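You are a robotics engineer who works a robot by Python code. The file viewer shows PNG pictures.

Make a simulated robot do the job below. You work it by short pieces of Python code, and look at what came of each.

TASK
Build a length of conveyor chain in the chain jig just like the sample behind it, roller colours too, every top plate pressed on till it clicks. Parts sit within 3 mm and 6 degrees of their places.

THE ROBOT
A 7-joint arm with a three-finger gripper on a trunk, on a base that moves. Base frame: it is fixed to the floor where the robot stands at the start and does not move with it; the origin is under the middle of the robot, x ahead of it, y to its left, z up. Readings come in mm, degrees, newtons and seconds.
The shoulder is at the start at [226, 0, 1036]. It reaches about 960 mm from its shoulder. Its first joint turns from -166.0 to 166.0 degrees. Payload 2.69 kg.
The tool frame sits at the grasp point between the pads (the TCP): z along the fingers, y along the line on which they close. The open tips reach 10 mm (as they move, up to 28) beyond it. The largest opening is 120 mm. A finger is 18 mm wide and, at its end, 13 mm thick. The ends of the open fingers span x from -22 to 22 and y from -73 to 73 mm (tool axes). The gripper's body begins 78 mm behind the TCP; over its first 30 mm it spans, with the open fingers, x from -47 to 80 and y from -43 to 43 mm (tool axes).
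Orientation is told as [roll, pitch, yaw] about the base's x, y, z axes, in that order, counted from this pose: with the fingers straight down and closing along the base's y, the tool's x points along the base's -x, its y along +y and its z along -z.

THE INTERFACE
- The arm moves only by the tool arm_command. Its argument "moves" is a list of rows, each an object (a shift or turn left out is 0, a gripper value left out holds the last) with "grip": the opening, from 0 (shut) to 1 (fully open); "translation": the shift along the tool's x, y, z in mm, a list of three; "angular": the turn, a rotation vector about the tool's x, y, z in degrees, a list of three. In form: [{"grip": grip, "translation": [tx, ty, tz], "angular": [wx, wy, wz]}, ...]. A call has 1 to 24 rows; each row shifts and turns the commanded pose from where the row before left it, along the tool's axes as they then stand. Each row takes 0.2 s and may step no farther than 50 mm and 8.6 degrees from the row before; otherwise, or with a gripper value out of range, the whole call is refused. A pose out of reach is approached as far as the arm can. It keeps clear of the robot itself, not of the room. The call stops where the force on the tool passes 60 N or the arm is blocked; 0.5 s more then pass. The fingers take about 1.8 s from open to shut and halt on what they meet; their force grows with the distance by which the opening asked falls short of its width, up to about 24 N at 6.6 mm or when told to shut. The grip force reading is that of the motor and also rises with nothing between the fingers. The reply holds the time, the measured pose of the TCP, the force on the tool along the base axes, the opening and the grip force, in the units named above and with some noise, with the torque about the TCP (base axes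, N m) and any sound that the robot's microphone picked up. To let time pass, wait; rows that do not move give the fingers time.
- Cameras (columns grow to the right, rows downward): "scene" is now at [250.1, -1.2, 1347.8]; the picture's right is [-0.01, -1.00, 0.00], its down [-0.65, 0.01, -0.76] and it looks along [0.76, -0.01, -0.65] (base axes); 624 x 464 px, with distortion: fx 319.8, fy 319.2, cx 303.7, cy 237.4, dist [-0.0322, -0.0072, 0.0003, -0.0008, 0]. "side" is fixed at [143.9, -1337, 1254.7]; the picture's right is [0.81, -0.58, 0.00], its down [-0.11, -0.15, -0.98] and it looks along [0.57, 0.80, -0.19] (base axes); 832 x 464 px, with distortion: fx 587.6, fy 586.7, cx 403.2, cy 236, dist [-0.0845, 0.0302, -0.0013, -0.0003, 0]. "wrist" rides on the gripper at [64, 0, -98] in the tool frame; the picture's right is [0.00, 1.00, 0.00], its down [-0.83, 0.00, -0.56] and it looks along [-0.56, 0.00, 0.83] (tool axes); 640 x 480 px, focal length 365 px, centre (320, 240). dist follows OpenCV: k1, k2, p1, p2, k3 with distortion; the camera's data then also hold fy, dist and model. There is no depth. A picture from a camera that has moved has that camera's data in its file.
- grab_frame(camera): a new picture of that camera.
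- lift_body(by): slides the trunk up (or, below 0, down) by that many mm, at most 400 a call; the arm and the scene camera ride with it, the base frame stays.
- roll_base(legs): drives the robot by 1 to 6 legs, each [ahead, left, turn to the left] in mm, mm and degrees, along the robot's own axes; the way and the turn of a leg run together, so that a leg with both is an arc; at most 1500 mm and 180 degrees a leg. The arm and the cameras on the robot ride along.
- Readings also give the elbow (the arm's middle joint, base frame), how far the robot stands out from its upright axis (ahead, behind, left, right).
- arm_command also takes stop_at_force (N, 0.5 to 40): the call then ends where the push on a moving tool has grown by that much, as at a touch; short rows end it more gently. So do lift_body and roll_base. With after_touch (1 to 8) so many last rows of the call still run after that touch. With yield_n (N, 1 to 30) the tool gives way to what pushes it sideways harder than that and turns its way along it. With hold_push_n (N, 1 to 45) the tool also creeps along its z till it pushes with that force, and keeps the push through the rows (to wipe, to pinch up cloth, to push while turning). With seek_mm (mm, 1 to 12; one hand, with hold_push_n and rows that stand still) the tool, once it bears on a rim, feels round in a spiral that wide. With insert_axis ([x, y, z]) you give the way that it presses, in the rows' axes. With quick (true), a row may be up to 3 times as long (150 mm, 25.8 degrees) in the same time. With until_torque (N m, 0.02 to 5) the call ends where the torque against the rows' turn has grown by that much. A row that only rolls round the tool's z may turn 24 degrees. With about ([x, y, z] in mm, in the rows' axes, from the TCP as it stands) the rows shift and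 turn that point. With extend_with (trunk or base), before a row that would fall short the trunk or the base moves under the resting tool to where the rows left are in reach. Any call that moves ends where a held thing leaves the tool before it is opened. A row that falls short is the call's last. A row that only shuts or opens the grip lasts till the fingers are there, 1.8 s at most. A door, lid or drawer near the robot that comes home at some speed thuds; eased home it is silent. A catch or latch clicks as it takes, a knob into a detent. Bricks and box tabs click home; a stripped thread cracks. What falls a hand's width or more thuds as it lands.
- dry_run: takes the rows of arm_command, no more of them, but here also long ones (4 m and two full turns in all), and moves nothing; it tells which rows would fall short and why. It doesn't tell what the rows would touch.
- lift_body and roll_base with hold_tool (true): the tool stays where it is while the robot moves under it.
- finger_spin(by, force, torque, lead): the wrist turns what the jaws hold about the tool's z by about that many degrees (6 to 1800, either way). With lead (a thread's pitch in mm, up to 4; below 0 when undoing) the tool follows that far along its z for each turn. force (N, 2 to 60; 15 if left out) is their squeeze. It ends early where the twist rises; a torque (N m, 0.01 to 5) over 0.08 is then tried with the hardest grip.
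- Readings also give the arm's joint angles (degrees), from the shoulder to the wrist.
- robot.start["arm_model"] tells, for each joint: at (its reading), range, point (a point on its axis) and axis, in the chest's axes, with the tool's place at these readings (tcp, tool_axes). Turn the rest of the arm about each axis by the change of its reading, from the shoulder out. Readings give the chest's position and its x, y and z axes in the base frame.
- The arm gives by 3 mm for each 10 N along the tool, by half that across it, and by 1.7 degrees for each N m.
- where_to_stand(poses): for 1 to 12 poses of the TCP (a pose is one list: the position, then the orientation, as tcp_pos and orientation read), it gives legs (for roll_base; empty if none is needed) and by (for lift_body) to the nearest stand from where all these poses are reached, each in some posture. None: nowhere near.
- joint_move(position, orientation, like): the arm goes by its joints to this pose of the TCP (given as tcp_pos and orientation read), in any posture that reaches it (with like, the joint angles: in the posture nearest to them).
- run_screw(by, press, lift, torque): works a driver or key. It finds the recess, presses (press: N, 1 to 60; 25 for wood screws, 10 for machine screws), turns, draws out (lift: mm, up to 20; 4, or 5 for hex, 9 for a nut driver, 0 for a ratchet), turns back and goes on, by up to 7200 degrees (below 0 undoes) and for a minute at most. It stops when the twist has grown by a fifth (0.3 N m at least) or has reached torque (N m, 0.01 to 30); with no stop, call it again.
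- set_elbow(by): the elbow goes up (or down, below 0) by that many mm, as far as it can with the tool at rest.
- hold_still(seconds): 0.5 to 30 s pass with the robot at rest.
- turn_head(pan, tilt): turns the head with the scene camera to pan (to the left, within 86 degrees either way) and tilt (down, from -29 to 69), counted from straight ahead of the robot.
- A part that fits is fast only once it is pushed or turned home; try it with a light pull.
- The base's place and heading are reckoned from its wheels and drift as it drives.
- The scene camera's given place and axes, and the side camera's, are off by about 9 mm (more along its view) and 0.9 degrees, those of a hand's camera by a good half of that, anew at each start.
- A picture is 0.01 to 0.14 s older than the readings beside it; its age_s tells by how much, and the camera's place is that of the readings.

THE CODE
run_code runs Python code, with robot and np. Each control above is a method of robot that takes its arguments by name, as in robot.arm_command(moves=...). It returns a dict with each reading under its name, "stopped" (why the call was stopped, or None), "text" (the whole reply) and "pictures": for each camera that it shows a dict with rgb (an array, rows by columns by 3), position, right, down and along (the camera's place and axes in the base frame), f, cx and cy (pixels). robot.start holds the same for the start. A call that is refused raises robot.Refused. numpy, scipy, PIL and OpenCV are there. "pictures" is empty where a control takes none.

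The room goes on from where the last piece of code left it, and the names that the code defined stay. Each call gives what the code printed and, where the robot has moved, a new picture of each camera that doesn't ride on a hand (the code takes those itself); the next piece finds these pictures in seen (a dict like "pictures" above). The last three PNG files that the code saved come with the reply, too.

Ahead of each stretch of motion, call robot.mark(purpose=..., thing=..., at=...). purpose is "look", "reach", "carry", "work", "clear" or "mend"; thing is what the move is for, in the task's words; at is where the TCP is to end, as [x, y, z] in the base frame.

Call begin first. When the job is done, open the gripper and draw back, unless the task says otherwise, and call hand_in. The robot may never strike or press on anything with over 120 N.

Request:
begin()

```text
The code runs in /workdir/runs/start0.
time: 0.0
tcp_pos: [253.5, -429.7, 1077.6]
orientation: [0.0, 0.1, 0.0]
ft_force: [0.2, -0.1, -0.1]
wrist_torque: [0.0, -0.03, -0.02]
opening: 120.1
grasp_force: 0.1
joint angles: [33.6, 105.3, 60.0, 101.2, -112.9, -114.9, -144.0]
elbow: [494.7, -218.3, 1150.1]
trunk travel left (down, up): [-613.0, 0.0]
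robot x, y, heading: [-1.7, 1.6, -0.2]
stands out: [564.0, 306.0, 306.0, 511.0]
chest position: [125.5, 0.9, 1035.4]
chest axes: [[1.0, 0.0, 0.0], [0.0, 1.0, 0.0], [0.0, 0.0, 1.0]]
head pan, tilt: [-0.7, 40.9]
at 0 s; pictures: scene, side
```

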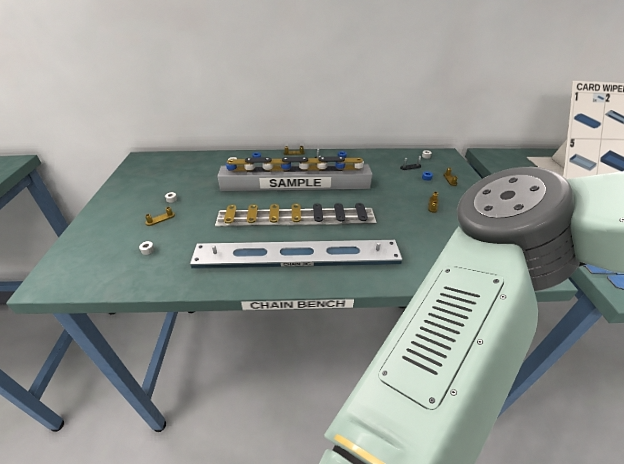

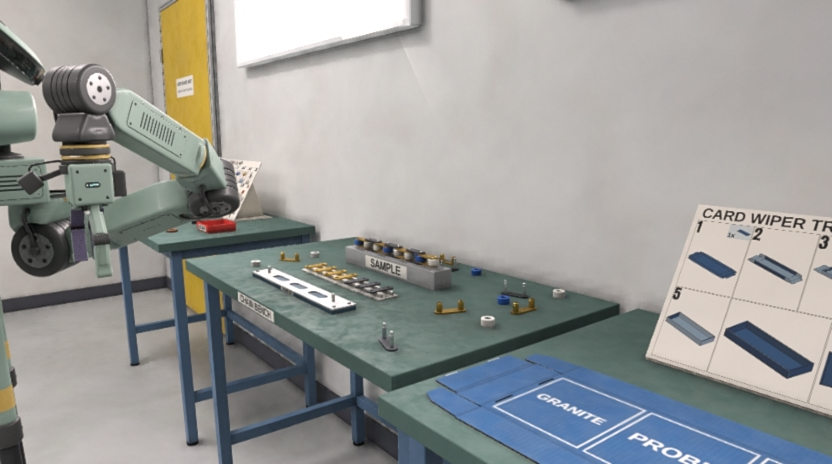

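```python
from PIL import Image
import cv2, json
s=robot.start
print({k:v for k,v in s.items() if k not in('pictures','text')})
for k,p in s['pictures'].items():
    print(k,{a:b for a,b in p.items() if a!='rgb'})
def save(img,name,box=None,sc=1):
    im=Image.fromarray(img)
    if box: im=im.crop(box)
    im=im.resize((int(im.width*sc),int(im.height*sc)),Image.BICUBIC)
    im.save(name)
save(s['pictures']['scene']['rgb'],'a.png',(120,130,480,290),4)
save(s['pictures']['side']['rgb'],'b.png',(230,220,590,370),4)
w=robot.grab_frame(camera='wrist')
print(w.keys())
save(w['pictures']['wrist']['rgb'],'c.png')
print({a:b for a,b in w['pictures']['wrist'].items() if a!='rgb'})
```

```text
{'stopped': None, 'time': 0.0, 'tcp_pos': [253.5, -429.7, 1077.6], 'orientation': [0.0, 0.1, 0.0], 'ft_force': [0.2, -0.1, -0.1], 'wrist_torque': [0.0, -0.03, -0.02], 'opening': 120.1, 'grasp_force': 0.1, 'joint angles': [33.6, 105.3, 60.0, 101.2, -112.9, -114.9, -144.0], 'elbow': [494.7, -218.3, 1150.1], 'trunk travel left (down, up)': [-613.0, 0.0], 'robot x, y, heading': [-1.7, 1.6, -0.2], 'stands out': [564.0, 306.0, 306.0, 511.0], 'chest position': [125.5, 0.9, 1035.4], 'chest axes': [[1.0, 0.0, 0.0], [0.0, 1.0, 0.0], [0.0, 0.0, 1.0]], 'head pan, tilt': [-0.7, 40.9], 'arm_model': {'at': [33.63, 105.31, 60.02, 101.16, -112.87, -114.94, -144.05], 'range': [[-164.0, 164.0], [-66.0, 124.0], [-147.0, 147.0], [2.0, 147.0], [-164.0, 164.0], [-115.0, 115.0], [-172.0, 172.0]], 'point': [[100.0, 0.0, 100.0], [100.0, 0.0, 0.0], [186.7, -57.7, 28.5], [368.3, -215.2, 112.1], [307.5, -299.4, 173.1], [127.8, -429.8, 276.3], [127.8, -429.8, 206.3]], 'axis': [[0.0, 0.0, -1.0], [-0.5539, -0.8326, 0.0], [0.803, -0.5342, 0.2641], [-0.0863, -0.5428, -0.8354], [-0.734, -0.5324, 0.4217], [-0.5872, 0.8095, 0.0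], [-0.0001, -0.0001, -1.0]], 'slides': [False, False, False, False, False, False, False], 'tcp': [127.8, -429.8, 40.9], 'tool_axes': [[-1.0, 0.0, 0.0001], [0.0, 1.0, -0.0001], [-0.0001, -0.0001, -1.0]]}}
scene {'position': array([ 2.5010e+02, -1.2000e+00,  1.3478e+03]), 'right': array([-0.013 , -0.9999,  0.    ]), 'down': array([-0.6548,  0.0085, -0.7558]), 'along': array([ 0.7557, -0.0098, -0.6548]), 'f': 319.8, 'cx': 303.7, 'cy': 237.4, 'fy': 319.2, 'dist': array([-0.0322, -0.0072,  0.0003, -0.0008,  0.    ]), 'model': 'radial', 'age_s': 0.03}
wrist {'position': array([ 189.7, -429.4, 1175.2]), 'right': array([-5.1e-03,  1.0e+00, -4.0e-04]), 'down': array([0.8317, 0.0045, 0.5552]), 'along': array([ 0.5552,  0.0026, -0.8317]), 'f': 364.7, 'cx': 320.0, 'cy': 240.0, 'age_s': 0.033}
side {'position': array([  143.9, -1337. ,  1254.7]), 'right': array([ 0.8111, -0.5849,  0.    ]), 'down': array([-0.1098, -0.1523, -0.9822]), 'along': array([ 0.5745,  0.7967, -0.1877]), 'f': 587.6, 'cx': 403.2, 'cy': 236.0, 'fy': 586.7, 'dist': array([-0.0845,  0.0302, -0.0013, -0.0003,  0.    ]), 'model': 'radial', 'age_s': 0.047}
dict_keys(['stopped', 'text', 'taken', 'pictures'])
{'position': array([ 189.7, -429.4, 1175.2]), 'right': array([-5.1e-03,  1.0e+00, -4.0e-04]), 'down': array([0.8317, 0.0045, 0.5552]), 'along': array([ 0.5552,  0.0026, -0.8317]), 'f': 364.7, 'cx': 320.0, 'cy': 240.0, 'age_s': 0.033}
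at 0 s; pictures: a.png, b.png, c.png
```

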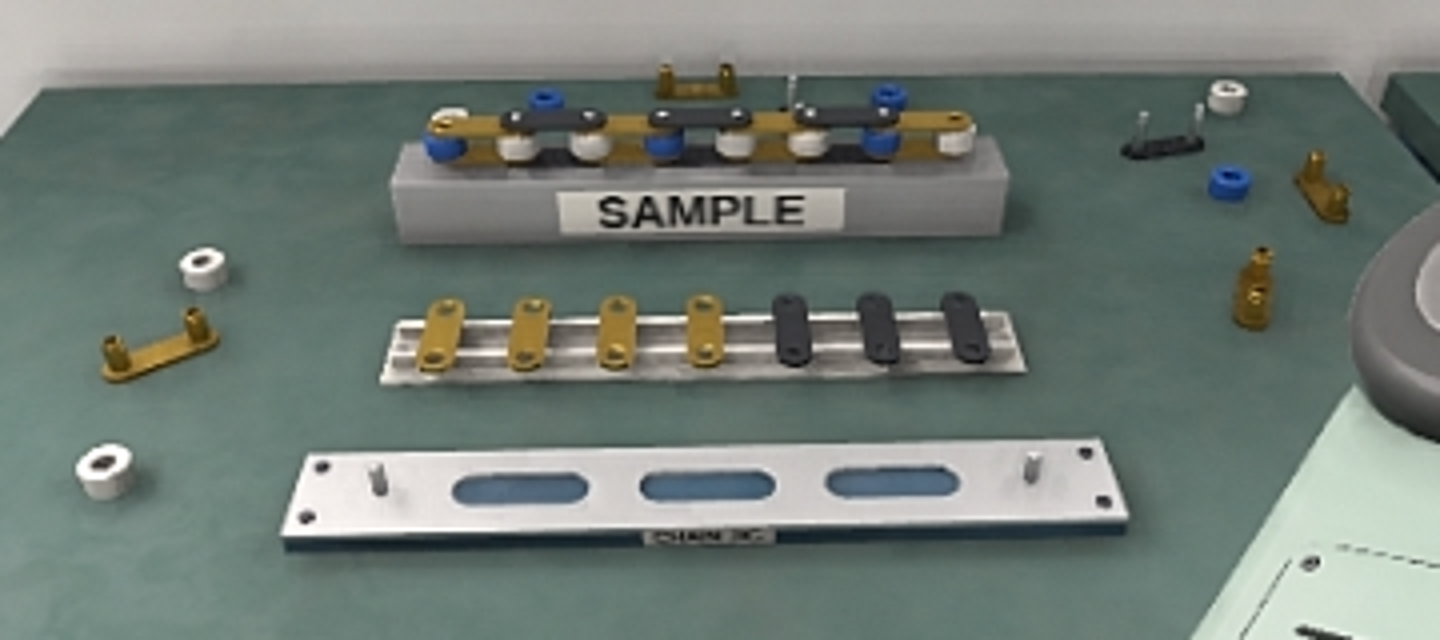

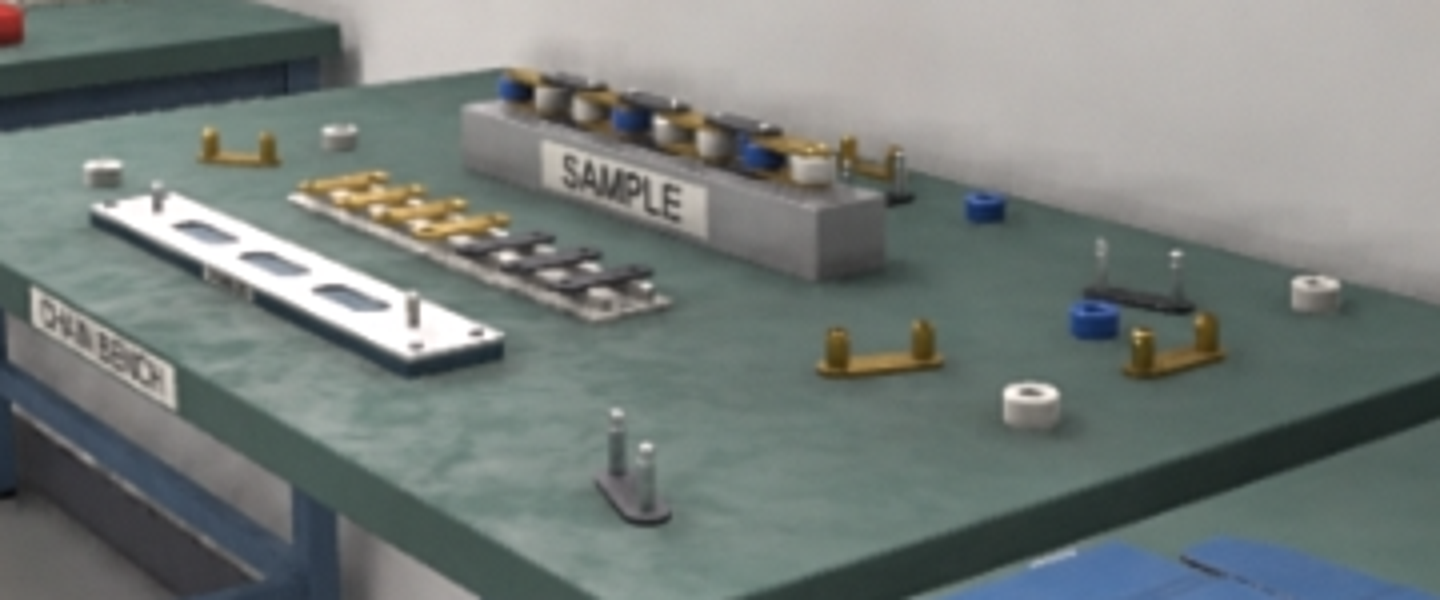

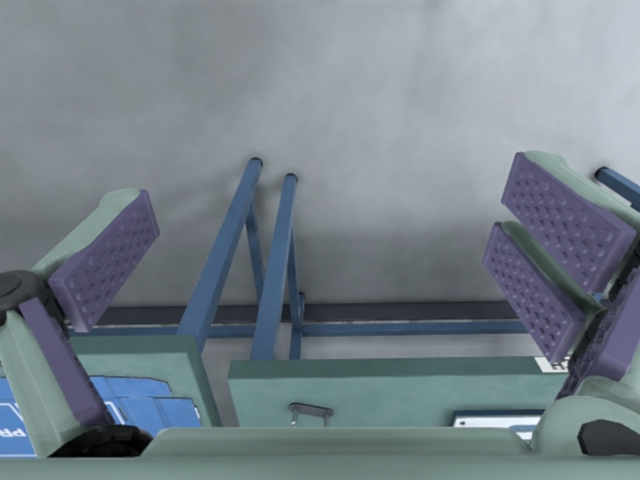

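```python
from scipy.spatial.transform import Rotation as Rot
from scipy.optimize import least_squares
def Kmat(c): return np.array([[c['f'],0,c['cx']],[0,c.get('fy',c['f']),c['cy']],[0,0,1.]])
def Rcam(c): return np.array([c['right'],c['down'],c['along']],float)
def ray(c,u,v):
    d=np.array(c.get('dist',np.zeros(5)),float)
    p=cv2.undistortPoints(np.array([[[u,v]]],float),Kmat(c),d)[0,0]
    r=Rcam(c).T@np.array([p[0],p[1],1.]); return r/np.linalg.norm(r)
def proj(c,P):
    P=np.atleast_2d(np.array(P,float)); Q=(P-np.array(c['position']))@Rcam(c).T
    d=np.array(c.get('dist',np.zeros(5)),float)
    return cv2.projectPoints(Q,np.zeros(3),np.zeros(3),Kmat(c),d)[0][:,0]
def onz(c,u,v,z):
    r=ray(c,u,v); o=np.array(c['position']); return o+r*(z-o[2])/r[2]
def tri(obs):
    A=np.zeros((3,3));b=np.zeros(3)
    for c,u,v in obs:
        r=ray(c,u,v);M=np.eye(3)-np.outer(r,r);A+=M;b+=M@np.array(c['position'])
    P=np.linalg.solve(A,b)
    return P,[np.round(proj(c,P)[0]-[u,v],1) for c,u,v in obs]
def avg(cam,n=6):
    fr=[robot.grab_frame(camera=cam)['pictures'][cam] for i in range(n)]
    c=dict(fr[-1]); c['rgb']=np.mean([f['rgb'].astype(float) for f in fr],0).round().astype(np.uint8)
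    for k in('position','right','down','along'): c[k]=np.mean([f[k] for f in fr],0)
    return c
np.set_printoptions(precision=1,suppress=True,linewidth=160)
S0=avg('scene');D0=avg('side')
a=lambda x,y:(120+x/4-0.5,130+y/4-0.5)
b=lambda x,y:(230+x/4-0.5,220+y/4-0.5)
pairs={'jigpinL top':((377,466),(157,183)),'jigpinR top':((1033,455),(412,295)),'white FL top':((104,461),(102,165)),'white L top':((203,260),(339,129)),
'white RB':((1227,90),(1316,283)),'blue R':((1229,176),(1094,308)),'blue B2':((888,92),(985,198)),'jig corner FR':((1128,518),(410,362)),'jig BR':((1101,438),(503,335)),'jig FL':((283,537),(92,207)),
'sample FR top':((1007,168),(820,205)),'sample FR bot':((1003,234),(818,282)),'sample FL top':((393,181),(463,106))}
for k,(p,q) in pairs.items():
    print(k,*tri([(S0,*a(*p)),(D0,*b(*q))]))
save(S0['rgb'],'a.png',(200,135,390,230),7)
save(S0['rgb'],'b.png',(370,135,480,230),9)
save(D0['rgb'],'c.png',(330,225,500,305),8)
```

```text
jigpinL top [779.5 193.8 863.3] [array([-0.1,  0.9]), array([ 0.4, -0.6])]
jigpinR top [ 780.1 -174.3  868.2] [array([-0. ,  0.4]), array([ 0.2, -0.3])]
white FL top [807.3 365.5 841.1] [array([-0.2,  1.6]), array([ 0.8, -1. ])]
white L top [1015.1  368.6  844.3] [array([-0.1,  1.8]), array([ 0.8, -1.3])]
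white RB [1264.1 -437.1  854.2] [array([-0. ,  0.1]), array([ 0.1, -0.2])]
blue R [1116.3 -393.   854.1] [array([-0. ,  0.2]), array([ 0.1, -0.3])]
blue B2 [1260.5 -143.3  851.8] [array([-0.1,  0.8]), array([ 0.4, -0.9])]
jig corner FR [ 750.3 -225.1  846.7] [array([-0. ,  0.5]), array([ 0.3, -0.5])]
jig BR [ 812.4 -223.3  851.1] [array([-0.1,  0.7]), array([ 0.4, -0.6])]
jig FL [749.3 244.6 838.9] [array([-0.1,  0.5]), array([ 0.3, -0.3])]
sample FR top [1060.3 -205.1  889.6] [array([-0.2,  1.2]), array([ 0.6, -1.2])]
sample FR bot [1055.9 -208.5  838.7] [array([-0.1,  0.6]), array([ 0.3, -0.7])]
sample FL top [1055.7  234.3  882.3] [array([-0.1,  2. ]), array([ 0.9, -1.6])]
at 0 s; pictures: a.png, b.png, c.png
```

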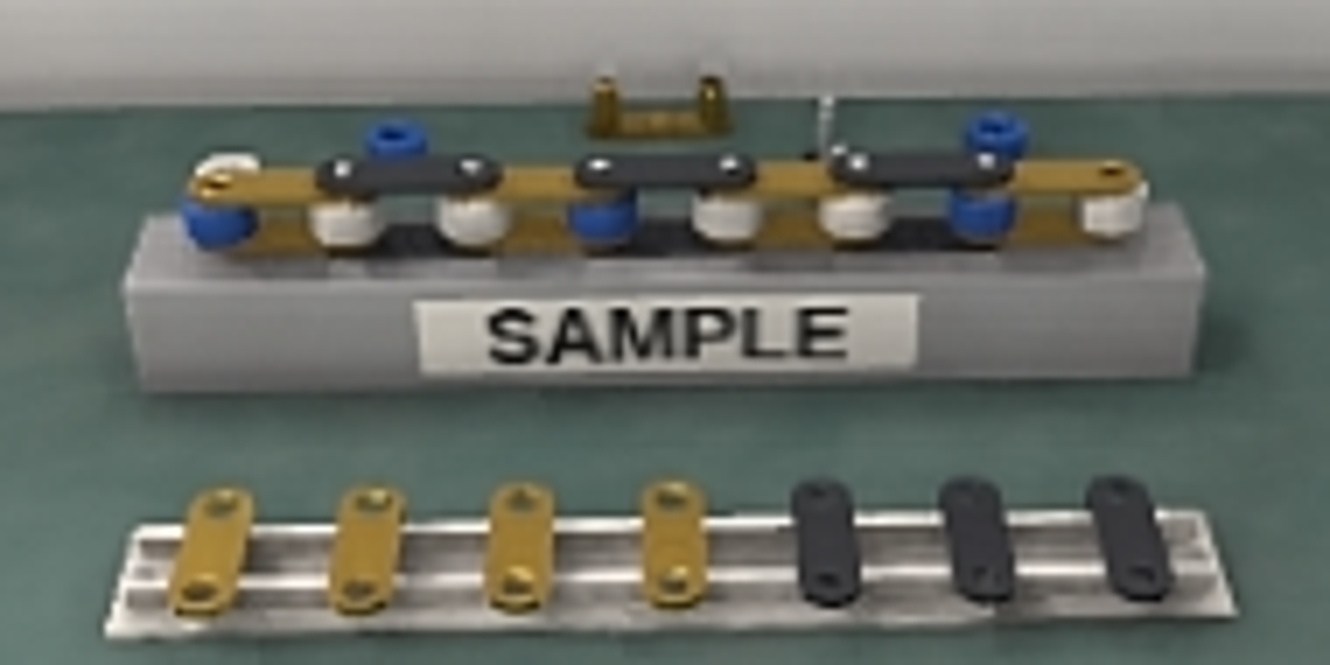

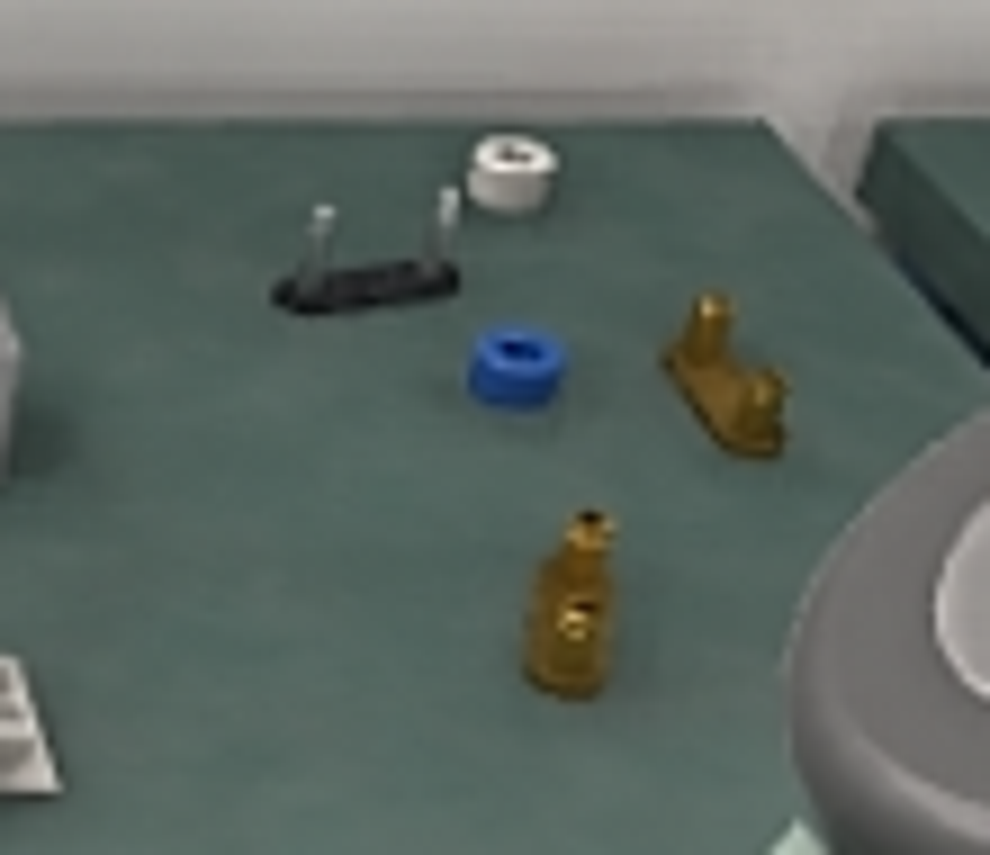

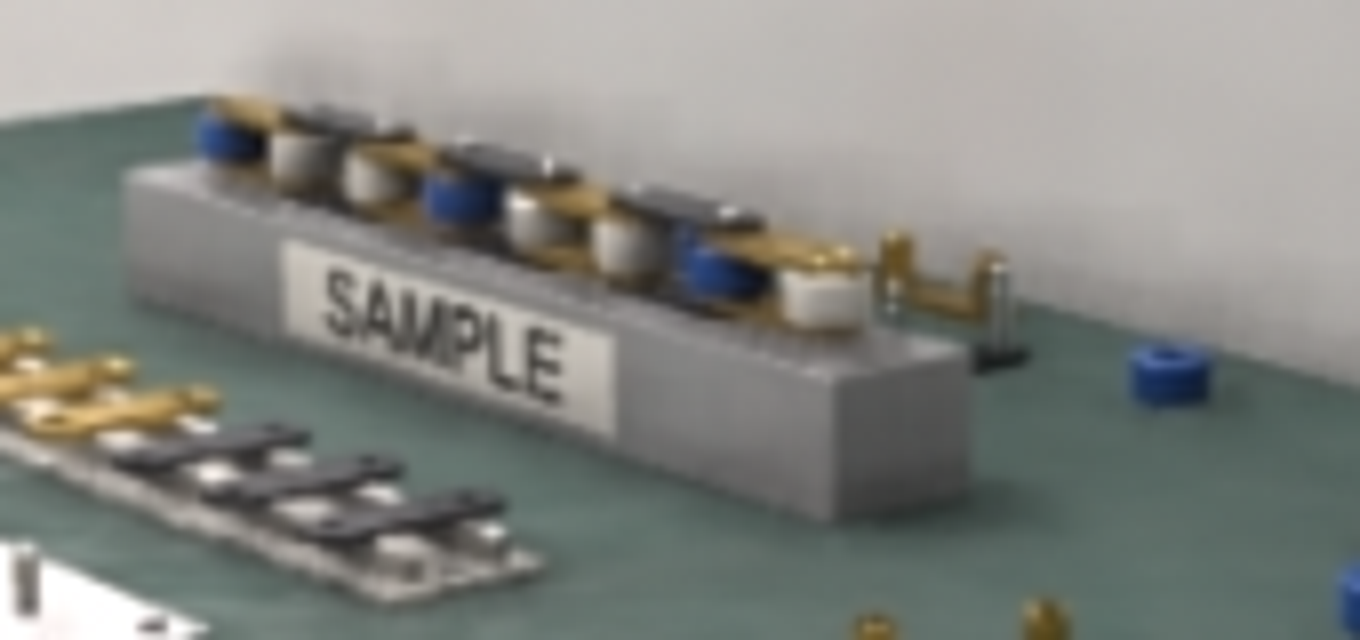

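```python
def bz(P): return 830-0.017*P[1]
def onb(c,u,v,h=0):
    P=onz(c,u,v,830+h)
    for i in range(3): P=onz(c,u,v,bz(P)+h)
    return P
A7=lambda x,y:(200+x/7-0.5,135+y/7-0.5)
B9=lambda x,y:(370+x/9-0.5,135+y/9-0.5)
print('bench corners',onb(S0,7,305),onb(S0,131,152),onb(S0,455,148),onb(S0,575,290), onb(D0,391,377))
for k,(uv,h) in {'wB':(A7(228,163),15),'blB1':(A7(395,132),15),'blB2':(A7(995,125),15),'bushB l':(A7(605,125),3),'bushB r':(A7(712,125),3),'pinB top':(A7(826,100),32),
 'pinR l':(B9(310,290),3),'pinR r':(B9(437,275),3),'bushR1 far':(B9(700,355),3),'bushR1 near':(B9(755,430),3),'bushR2 far':(B9(577,570),3),'bushR2 near':(B9(566,665),3),
 'bushL l':(a(119,368),3),'bushL r':(a(198,338),3),'rack1':(a(441,333),15),'rack7':(a(965,325),15)}.items():
    print(k,onb(S0,*uv,h))
for k,(uv,h) in {'pinF far':(b(618,478),3),'pinF near':(b(647,510),3),'white R':(b(1031,390),15),'bushR2 n':(b(838,366),3),'bushR2 f':(b(924,358),3),'bushR1 n':(b(1142,368),3),'bushR1 f':(b(1207,352),3),'pinR l':(b(1102,292),3),'pinR r':(b(1177,303),3)}.items():
    print(k,onb(D0,*uv,h))
poses=[[1264,-437,870,0,0,0],[1280,30,870,0,0,0],[1250,180,870,0,0,0],[807,365,870,0,0,0],[1015,368,870,0,0,0],[780,194,890,0,0,90],[780,10,890,0,0,90],[780,-174,890,0,0,90],[780,-430,870,0,0,0]]
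print(robot.where_to_stand(poses=poses)['text'])
print(robot.where_to_stand(poses=poses[1:])['text'])
for p in poses: print(p,robot.where_to_stand(poses=[p])['text'])
save(D0['rgb'],'a.png',(0,0,416,464),2)
```

```text
bench corners [652.  612.9 819.6] [1354.3  626.2  819.4] [1328.6 -567.6  839.6] [ 660.7 -575.2  839.8] [ 662.  -583.7  839.9]
wB [1254.1  230.3  841.1]
blB1 [1283.3  151.7  842.4]
blB2 [1276.8 -146.1  847.5]
bushB l [1310.4   48.4  832.2]
bushB r [1307.8   -6.1  833.1]
pinB top [1272.8  -61.7  863. ]
pinR l [1189.  -343.3  838.8]
pinR r [1198.8 -393.   839.7]
bushR1 far [1137.9 -469.4  841. ]
bushR1 near [1087.2 -470.2  841. ]
bushR2 far [1004.9 -382.1  839.5]
bushR2 near [ 953.9 -362.3  839.2]
bushL l [922.3 401.4 826.2]
bushL r [954.  357.9 826.9]
rack1 [936.8 186.4 841.8]
rack7 [ 933.2 -161.1  847.7]
pinF far [ 751.1 -430.6  840.3]
pinF near [ 737.5 -475.2  841.1]
white R [ 981.7 -479.5  853.2]
bushR2 n [ 952.6 -354.   839. ]
bushR2 f [1000.9 -372.3  839.3]
bushR1 n [1084.4 -462.5  840.9]
bushR1 f [1136.  -464.4  840.9]
pinR l [1181.2 -336.   838.7]
pinR r [1199.2 -382.7  839.5]
legs: None
by: None
legs: [[450.0, 150.0, 0.0], [0.0, 0.0, -15.0]]
by: -200.0
[1264, -437, 870, 0, 0, 0] legs: [[525.0, -225.0, 0.0]]
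by: 0.0
[1280, 30, 870, 0, 0, 0] legs: [[525.0, 0.0, 0.0]]
by: 0.0
[1250, 180, 870, 0, 0, 0] legs: [[450.0, 150.0, 0.0]]
by: 0.0
[807, 365, 870, 0, 0, 0] legs: [[150.0, 0.0, 0.0]]
by: 0.0
[1015, 368, 870, 0, 0, 0] legs: [[300.0, 75.0, 0.0]]
by: 0.0
[780, 194, 890, 0, 0, 90] legs: [[75.0, 0.0, 0.0]]
by: 0.0
[780, 10, 890, 0, 0, 90] legs: []
by: 0.0
[780, -174, 890, 0, 0, 90] legs: []
by: 0.0
[780, -430, 870, 0, 0, 0] legs: [[75.0, -150.0, 0.0]]
by: 0.0
at 0 s; pictures: scene, side, a.png
```

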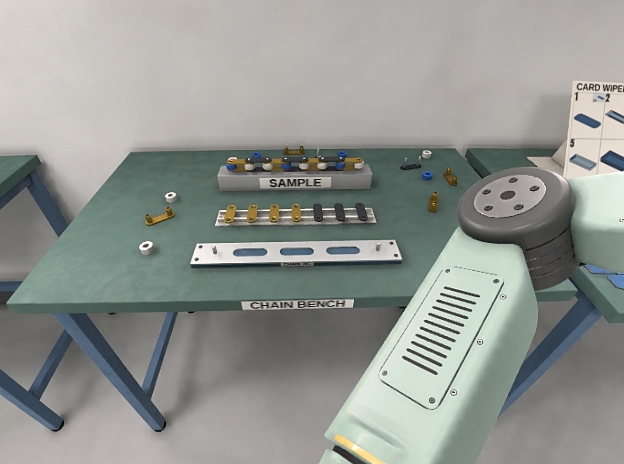

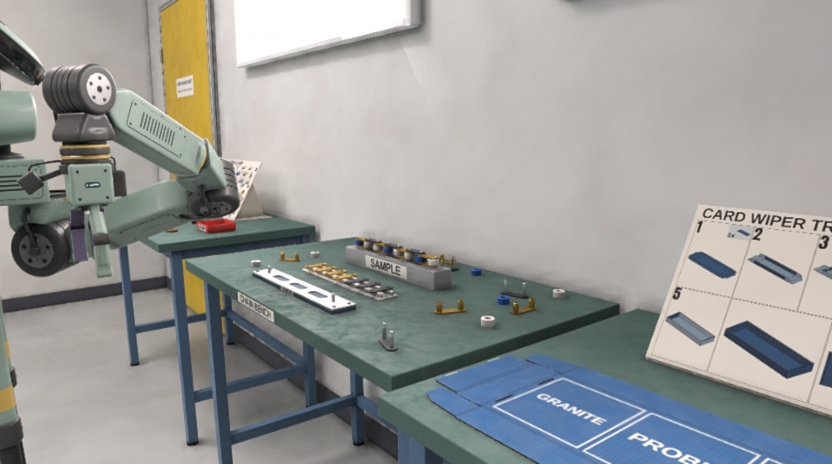

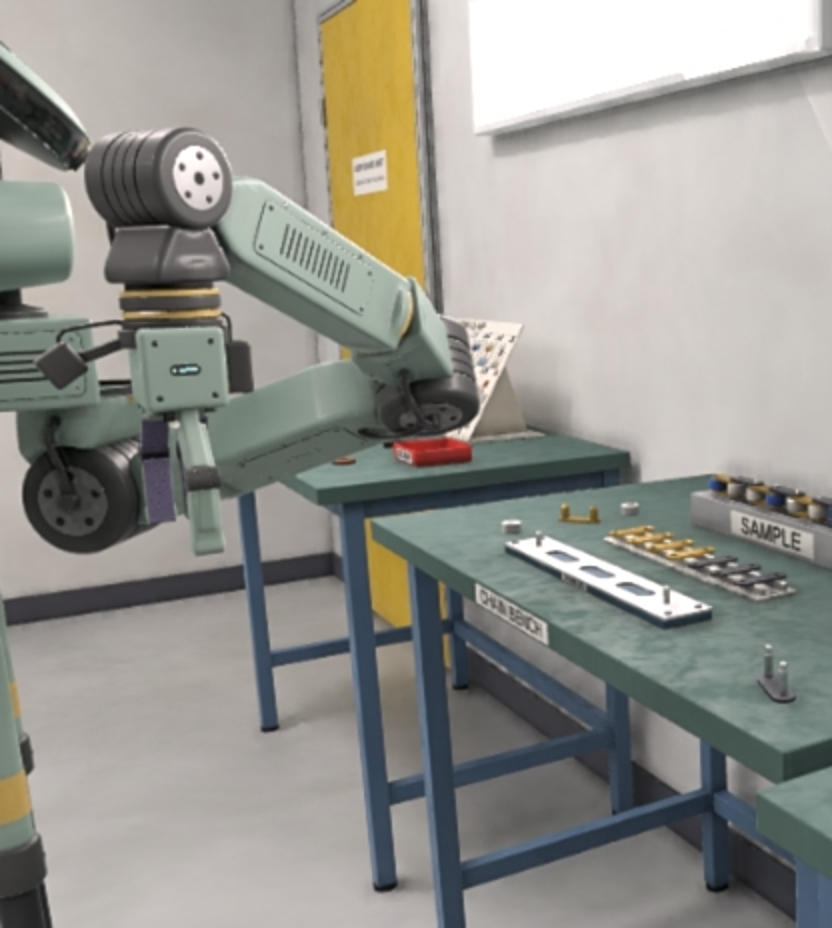

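```python
AM=s['arm_model']
R0=np.array([[-1,0,0],[0,1,0],[0,0,-1.]])
def Rof(o): return Rot.from_euler('xyz',o,degrees=True).as_matrix()@R0
def fk(q):
    R=np.eye(3);t=np.zeros(3);pts=[]
    for i in range(7):
        p=np.array(AM['point'][i]);ax=np.array(AM['axis'][i]);ax=ax/np.linalg.norm(ax)
        pts.append(R@p+t)
        Ri=Rot.from_rotvec(ax*np.radians(q[i]-AM['at'][i])).as_matrix()
        t=R@(p-Ri@p)+t;R=R@Ri
    return R@np.array(AM['tcp'])+t,R@np.array(AM['tool_axes']).T,pts
lo,hi=np.array(AM['range']).T
def ik(P,yaw,base=(0,0,0),q0=None,w=0.002):
    c,sn=np.cos(np.radians(base[2])),np.sin(np.radians(base[2]));Rb=np.array([[c,-sn,0],[sn,c,0],[0,0,1]])
    Pl=Rb.T@(np.array(P)-[base[0],base[1],0])-[127,0,1035.4];Rt=Rb.T@Rof([0,0,yaw])
    q0=np.array(AM['at'] if q0 is None else q0,float)
    def f(q):
        p,R,_=fk(q);return np.r_[p-Pl,200*Rot.from_matrix(R@Rt.T).as_rotvec(),w*(q-q0)]
    r=least_squares(f,np.clip(q0,lo+1,hi-1),bounds=(lo,hi));p,R,pts=fk(r.x)
    return r.x,np.linalg.norm(f(r.x)[:6]),Rb@(pts[3]+[127,0,1035.4])+[base[0],base[1],0]
for base in [(150,0,0),(250,0,0),(300,0,0),(350,0,0),(400,0,0)]:
    for P in [(780,-174,875),(780,0,875),(780,194,875),(745,-453,860),(1250,-60,860)]:
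        q,e,el=ik(P,-90,base);print(base,P,q,round(e,1),el)
def rows_between(p0,R_0,p1,R_1,n):
    rv=Rot.from_matrix(R_0.T@R_1).as_rotvec()/n;rows=[];R=R_0
    for i in range(n):
        rows.append({'translation':(R.T@(np.array(p1)-p0)/n).tolist(),'angular':np.degrees(rv).tolist()});R=R@Rot.from_rotvec(rv).as_matrix()
    return rows
r=robot.dry_run(moves=rows_between(np.array(s['tcp_pos']),Rof(s['orientation']),[520,-453,980],Rof([0,0,-107]),14));print(r)
r=robot.dry_run(moves=rows_between(np.array(s['tcp_pos']),Rof(s['orientation']),[520,-453,980],Rof([0,0,73]),14));print(r)
for uv in [(10,300),(18,390),(22,440),(40,275)]:
    rr=ray(D0,*uv);o=D0['position'];print(uv,o+rr*(0-o[1])/rr[1])
```

```text
(150, 0, 0) (780, -174, 875) [ -32.    82.8   73.7  115.2  -90.3 -107.8    7.7] 0.0 [ 699.1  160.9 1000.3]
(150, 0, 0) (780, 0, 875) [ -57.1   77.9   70.6  122.2  -89.7 -112.8   27.1] 0.0 [597.4 279.6 971.3]
(150, 0, 0) (780, 194, 875) [ -79.3   80.    71.6  113.6  -87.9 -110.8   57.7] 0.0 [476.1 344.1 984.1]
(150, 0, 0) (745, -453, 860) [  9.8  90.2  81.3  82.8 -89.1 -98.6  -2.6] 0.0 [ 725.8  -95.7 1042.1]
(150, 0, 0) (1250, -60, 860) [ -1.2  90.9  66.4  11.2 -65.  -74.1  80.7] 100.3 [ 737.3  -24.8 1055.4]
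(250, 0, 0) (780, -174, 875) [ -31.2   75.8   69.5  132.   -92.8 -114.6   -8.8] 0.0 [795.2 154.3 959.1]
(250, 0, 0) (780, 0, 875) [ -64.5   75.    68.8  140.1  -96.5 -115.    15.8] 0.0 [657.8 302.8 954.7]
(250, 0, 0) (780, 194, 875) [ -92.7   75.5   69.3  130.1  -91.8 -115.    54.8] 0.0 [493.3 352.8 957.3]
(250, 0, 0) (745, -453, 860) [ 11.4  88.7  80.2  97.1 -89.9 -99.9 -18.3] 0.0 [ 823.1 -105.3 1033.5]
(250, 0, 0) (1250, -60, 860) [ -1.   93.   74.5  11.2 -74.6 -88.3  80.2] 35.1 [ 836.6  -27.9 1063.5]
(300, 0, 0) (780, -174, 875) [ -29.7   75.1   68.9  139.4  -96.1 -115.   -18.2] 0.0 [848.3 145.4 954.9]
(300, 0, 0) (780, 0, 875) [ -80.8  124.    81.3  147.  -117.7  -66.9   27.2] 5.5 [ 608.9  286.  1241.2]
(300, 0, 0) (780, 194, 875) [-100.8   75.2   69.   137.4  -95.1 -115.    55.1] 0.0 [493.4 351.2 955.5]
(300, 0, 0) (745, -453, 860) [  13.7   88.2   79.8  102.4  -90.4 -100.4  -26. ] 0.0 [ 868.5 -119.3 1030.2]
(300, 0, 0) (1250, -60, 860) [ -0.8  93.7  79.2  11.2 -80.1 -95.1  79.7] 2.9 [ 886.3  -29.8 1065.3]
(350, 0, 0) (780, -174, 875) [ -26.4   74.6   67.9  146.1  -99.8 -115.   -28.9] 0.0 [905.8 126.4 952.9]
(350, 0, 0) (780, 0, 875) [ -81.4  124.    80.1  147.  -124.9  -70.7   29.7] 37.7 [ 655.6  286.5 1241.8]
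(350, 0, 0) (780, 194, 875) [-109.8   74.8   68.3  143.8  -98.5 -115.    57. ] 0.0 [489.1 341.3 953.6]
(350, 0, 0) (745, -453, 860) [  17.1   87.8   79.5  106.6  -90.9 -100.7  -33.6] 0.0 [ 911.  -138.8 1027.9]
(350, 0, 0) (1250, -60, 860) [-20.8  92.4  83.3  51.9 -87.8 -96.7  58.9] 0.0 [ 925.6   94.8 1054.6]
(400, 0, 0) (780, -174, 875) [ -32.4  124.    80.7  147.  -120.9  -68.6  -20.3] 19.1 [ 895.   128.7 1241.5]
(400, 0, 0) (780, 0, 875) [ -81.8  124.    79.4  147.  -131.2  -74.4   31.6] 70.9 [ 703.6  286.8 1242.1]
(400, 0, 0) (780, 194, 875) [-132.6  124.    81.1  147.  -118.6  -67.4   79.3] 9.3 [ 452.8  241.1 1241.3]
(400, 0, 0) (745, -453, 860) [  21.3   87.6   79.3  109.8  -91.3 -100.9  -40.9] 0.0 [ 949.9 -162.9 1026.7]
(400, 0, 0) (1250, -60, 860) [-29.5  90.8  81.7  70.5 -88.  -98.1  49.1] 0.0 [ 957.4  146.9 1045.7]
{'stopped': None, 'text': 'every row is in reach', 'every row is in reach': '', 'pictures': {}}
{'stopped': None, 'text': 'every row is in reach', 'every row is in reach': '', 'pictures': {}}
(10, 300) [144.1   0.  916.9]
(18, 390) [135.2   0.  725.8]
(22, 440) [128.4   0.  614.5]
(40, 275) [202.2   0.  959.8]
at 0 s; pictures: scene, side
```

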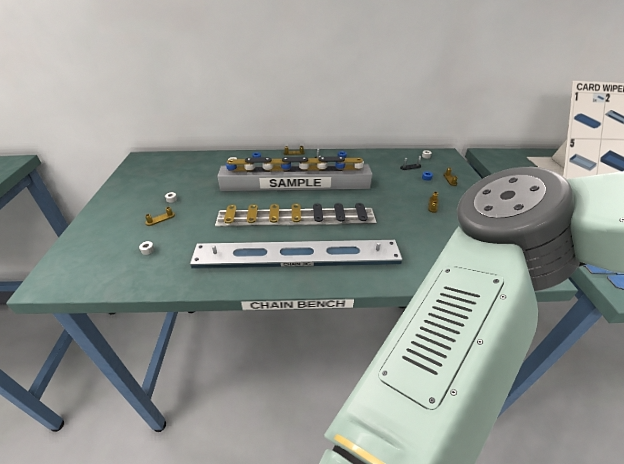

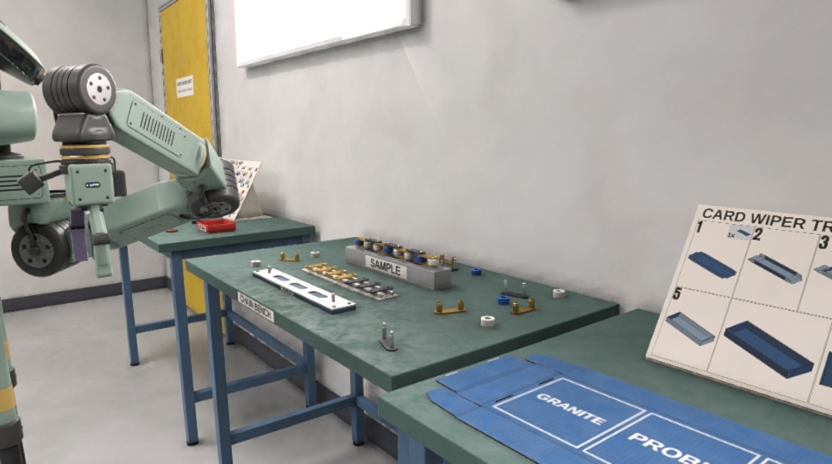

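```python
CAMP=np.array([64.,0,-98])
_w=w['pictures']['wrist']
ang=np.arctan2(0.5552,0.8317)
RTC=np.array([[0,1,0],[-np.cos(ang),0,-np.sin(ang)],[-np.sin(ang),0,np.cos(ang)]])  # rows: cam axes in tool frame
last=s;LOG=[]
def show(r):
    print({k:r.get(k) for k in('stopped','time','tcp_pos','orientation','ft_force','wrist_torque','opening','grasp_force')})
    ex={k:v for k,v in r.items() if k not in('stopped','time','tcp_pos','orientation','ft_force','wrist_torque','opening','grasp_force','text','pictures','chest axes','stands out','head pan, tilt','chest position')}
    print('   ',ex)
def did(r,quiet=False):
    global last
    last=r;LOG.append({k:v for k,v in r.items() if k!='pictures'})
    if not quiet: show(r)
    return r
def pose(): return np.array(last['tcp_pos'],float),Rof(last['orientation'])
def path_rows(p0,R_0,wps,R_1,grip=None,vmax=42,wmax=7.5,blend=40,rotspan=(0,1)):
    pts=[np.array(p0,float)]+[np.array(x,float) for x in wps]
    dense=[pts[0]]
    for i in range(1,len(pts)):
        if i<len(pts)-1:
            d0=pts[i]-pts[i-1];d1=pts[i+1]-pts[i];l0=np.linalg.norm(d0);l1=np.linalg.norm(d1)
            a_=pts[i]-d0/l0*min(blend,l0*(0.6 if i==1 else 0.5));b_=pts[i]+d1/l1*min(blend,l1*(0.6 if i==len(pts)-2 else 0.5))
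            for t in np.linspace(0,1,12): dense.append((1-t)**2*a_+2*t*(1-t)*pts[i]+t*t*b_)
        else: dense.append(pts[i])
    dense=np.array(dense);L=np.r_[0,np.cumsum(np.linalg.norm(np.diff(dense,axis=0),axis=1))]
    rv=Rot.from_matrix(R_0.T@R_1).as_rotvec();A=np.degrees(np.linalg.norm(rv))
    for n in range(1,200):
        wgt=np.minimum(np.minimum(np.arange(1,n+1)-0.3,np.arange(n,0,-1)-0.5)/2.0,1);u=np.r_[0,np.cumsum(wgt)/wgt.sum()]
        ur=np.clip((u-rotspan[0])/(rotspan[1]-rotspan[0]),0,1)
        if np.diff(u).max()*L[-1]<=vmax and np.diff(ur).max()*A<=wmax: break
    P=np.array([np.interp(u*L[-1],L,dense[:,k]) for k in range(3)]).T
    rows=[];R=R_0
    for i in range(n):
        d=rv*(ur[i+1]-ur[i]);row={'translation':(R.T@(P[i+1]-P[i])).tolist(),'angular':np.degrees(d).tolist()}
        if grip is not None: row['grip']=float(grip)
        rows.append(row);R=R@Rot.from_rotvec(d).as_matrix()
    return rows
def go(wps,yaw,grip=None,vmax=42,wmax=7.5,blend=40,rotspan=(0,1),quiet=False,**kw):
    p0,R_0=pose()
    rows=path_rows(p0,R_0,wps,Rof([0,0,yaw]),grip,vmax,wmax,blend,rotspan)
    for i in range(0,len(rows),24):
        d=robot.dry_run(moves=rows[i:i+24])
        if 'every row is in reach' not in d['text']:
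            print('DRY:',d['text']);raise RuntimeError('not in reach')
        r=did(robot.arm_command(moves=rows[i:i+24],**kw),quiet)
        if r['stopped']: break
    return r
V={}
def snap(name,n=5):
    c=avg('wrist',n)
    U,_,Vt=np.linalg.svd(Rcam(c));Rc=U@Vt
    c['Rt']=Rc.T@RTC;c['pt']=np.array(c['position'])-c['Rt']@CAMP
    c['tcp']=np.array(last['tcp_pos']);c['ori']=np.array(last['orientation']);c['opening']=last['opening']
    V[name]=c;return c
robot.mark(purpose='reach',thing='first pin plate (front right)',at=[745,-453,860])
did(robot.roll_base(legs=[[200,0,0]]))
S1=avg('scene')
go([[610,-400,1030]],-30,grip=0.4)
c=snap('a1');print(c['pt'],c['tcp']);save(c['rgb'],'a.png',sc=2)
```

```text
{'stopped': None, 'time': 1.9, 'tcp_pos': [455.1, -431.7, 1077.0], 'orientation': [0.0, 0.0, -0.3], 'ft_force': [0.1, 0.1, 0.2], 'wrist_torque': [0.0, 0.02, 0.0], 'opening': 120.1, 'grasp_force': 0.0}
    {'joint angles': [33.6, 105.3, 60.0, 101.2, -112.9, -114.9, -144.0], 'elbow': [697.6, -219.2, 1149.6], 'trunk travel left (down, up)': [-613.0, 0.0], 'robot x, y, heading': [204.7, -0.9, -0.5]}
{'stopped': None, 'time': 4.1, 'tcp_pos': [607.0, -399.7, 1029.2], 'orientation': [-0.4, 0.0, -29.8], 'ft_force': [-0.5, -1.2, -0.3], 'wrist_torque': [0.0, -0.01, -0.01], 'opening': 47.9, 'grasp_force': 0.1}
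    {'joint angles': [9.4, 106.5, 67.5, 105.3, -112.8, -105.9, -91.8], 'elbow': [761.5, -89.9, 1152.6], "joints allow a turn about the tool's z of": [260.0, -90.0], 'trunk travel left (down, up)': [-613.0, 0.0], 'robot x, y, heading': [204.5, 3.1, -0.0]}
[ 608.1 -399.5 1030.5] [ 607.  -399.7 1029.2]
at 4 s; pictures: scene, side, a.png
```

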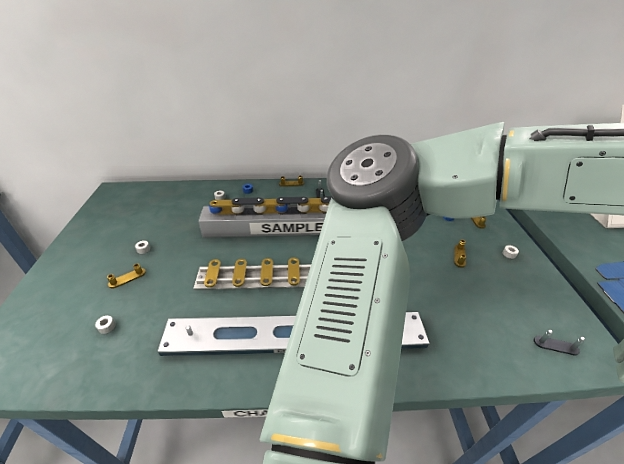

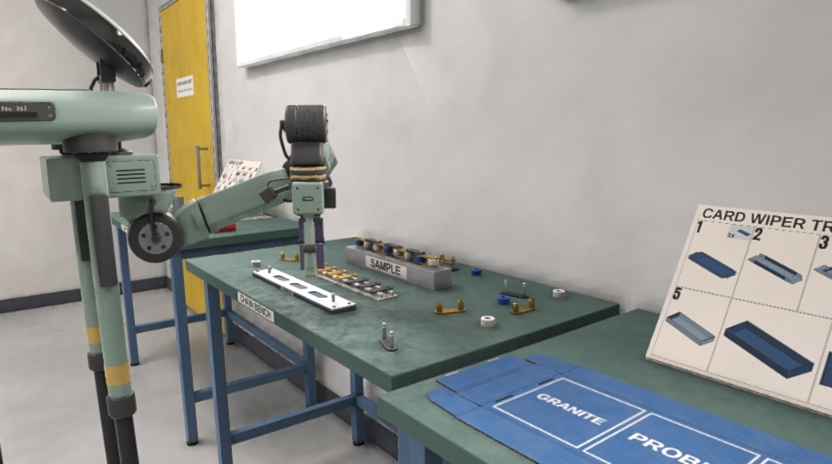

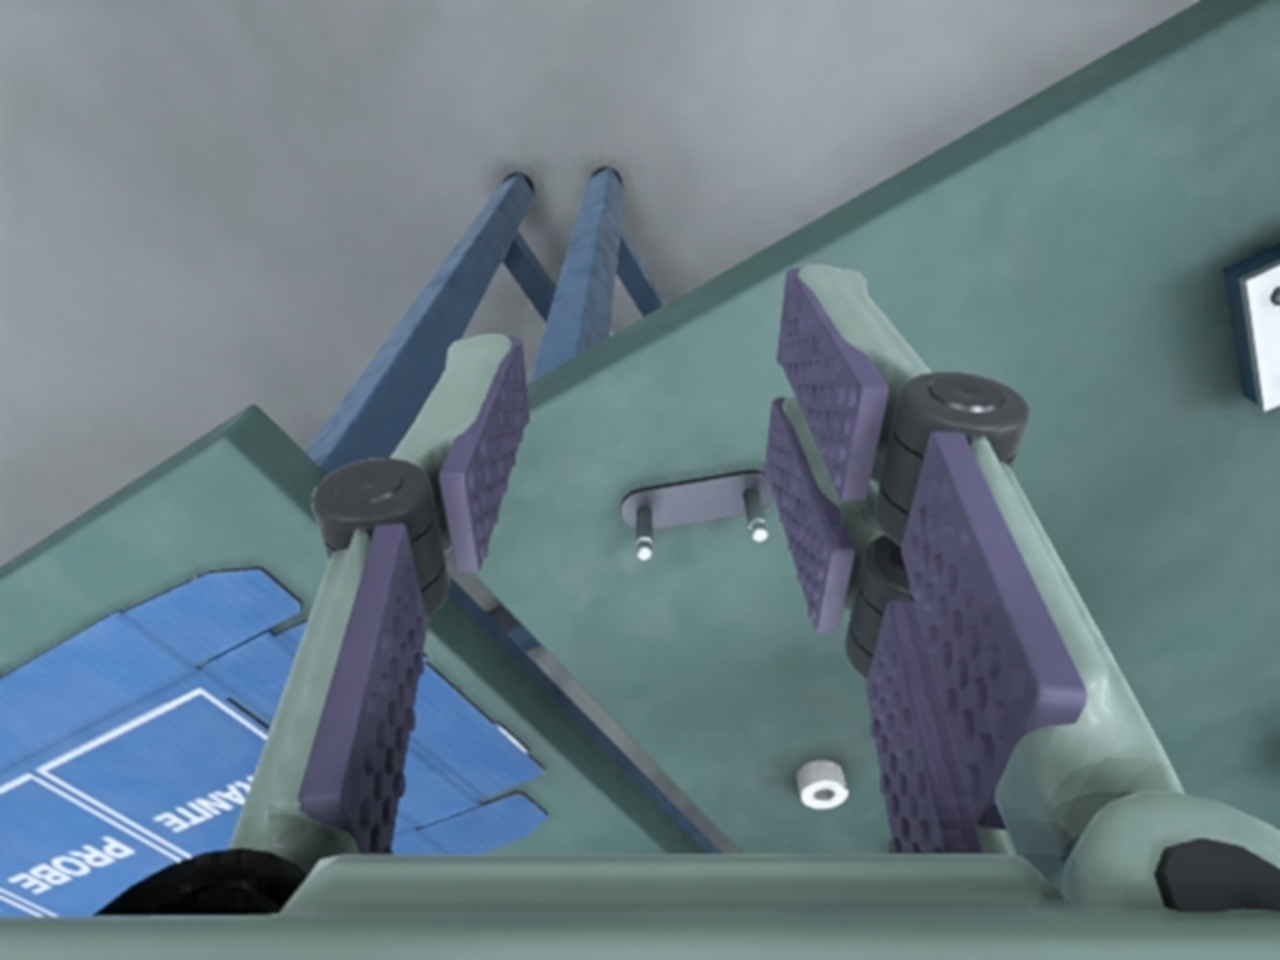

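```python
np.set_printoptions(precision=2,suppress=True,linewidth=160)
for i in range(4):
    g=robot.grab_frame(camera='wrist');p=g['pictures']['wrist'];print(p['position'],p['right']*1000,p['along']*1000,g['taken'])
print(g['text'])
c=V['a1']
print(tri([(c,322,276),(S0,*a(0,0))]) if 0 else '', onz(c,321.5,276,865),onz(c,379.5,267,865),onz(c,321.5,254,835),onz(c,375,245,835))
go([[700,-430,975]],-72)
c=snap('a2');print(c['pt'],c['tcp']);save(c['rgb'],'a.png',sc=2)
```

```text
[ 552.7 -367.6 1128.5] [493.6 869.7  -4.1] [ 480.7 -276.7 -832. ] 
[ 552.7 -367.6 1128.5] [493.6 869.7  -4.1] [ 480.7 -276.7 -832. ] 
[ 552.7 -367.6 1128.5] [493.6 869.7  -4.1] [ 480.7 -276.7 -832. ] 
[ 552.7 -367.6 1128.5] [493.6 869.7  -4.1] [ 480.7 -276.7 -832. ] 
taken
 [ 740.6  -473.87  865.  ] [ 757.38 -422.55  865.  ] [ 737.53 -472.16  835.  ] [ 753.73 -421.37  835.  ]
{'stopped': None, 'time': 6.2, 'tcp_pos': [701.6, -428.0, 976.5], 'orientation': [0.1, 0.6, -72.0], 'ft_force': [0.2, -0.1, -0.8], 'wrist_torque': [-0.02, 0.03, -0.01], 'opening': 47.9, 'grasp_force': 0.0}
    {'joint angles': [8.4, 102.5, 75.6, 94.8, -104.2, -103.4, -34.9], 'elbow': [769.7, -88.6, 1122.3], "joints allow a turn about the tool's z of": [200.0, -140.0], 'trunk travel left (down, up)': [-613.0, 0.0], 'robot x, y, heading': [204.5, 3.1, -0.0]}
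[ 701.89 -429.18  977.2 ] [ 701.6 -428.   976.5]
at 6 s; pictures: scene, side, a.png
```

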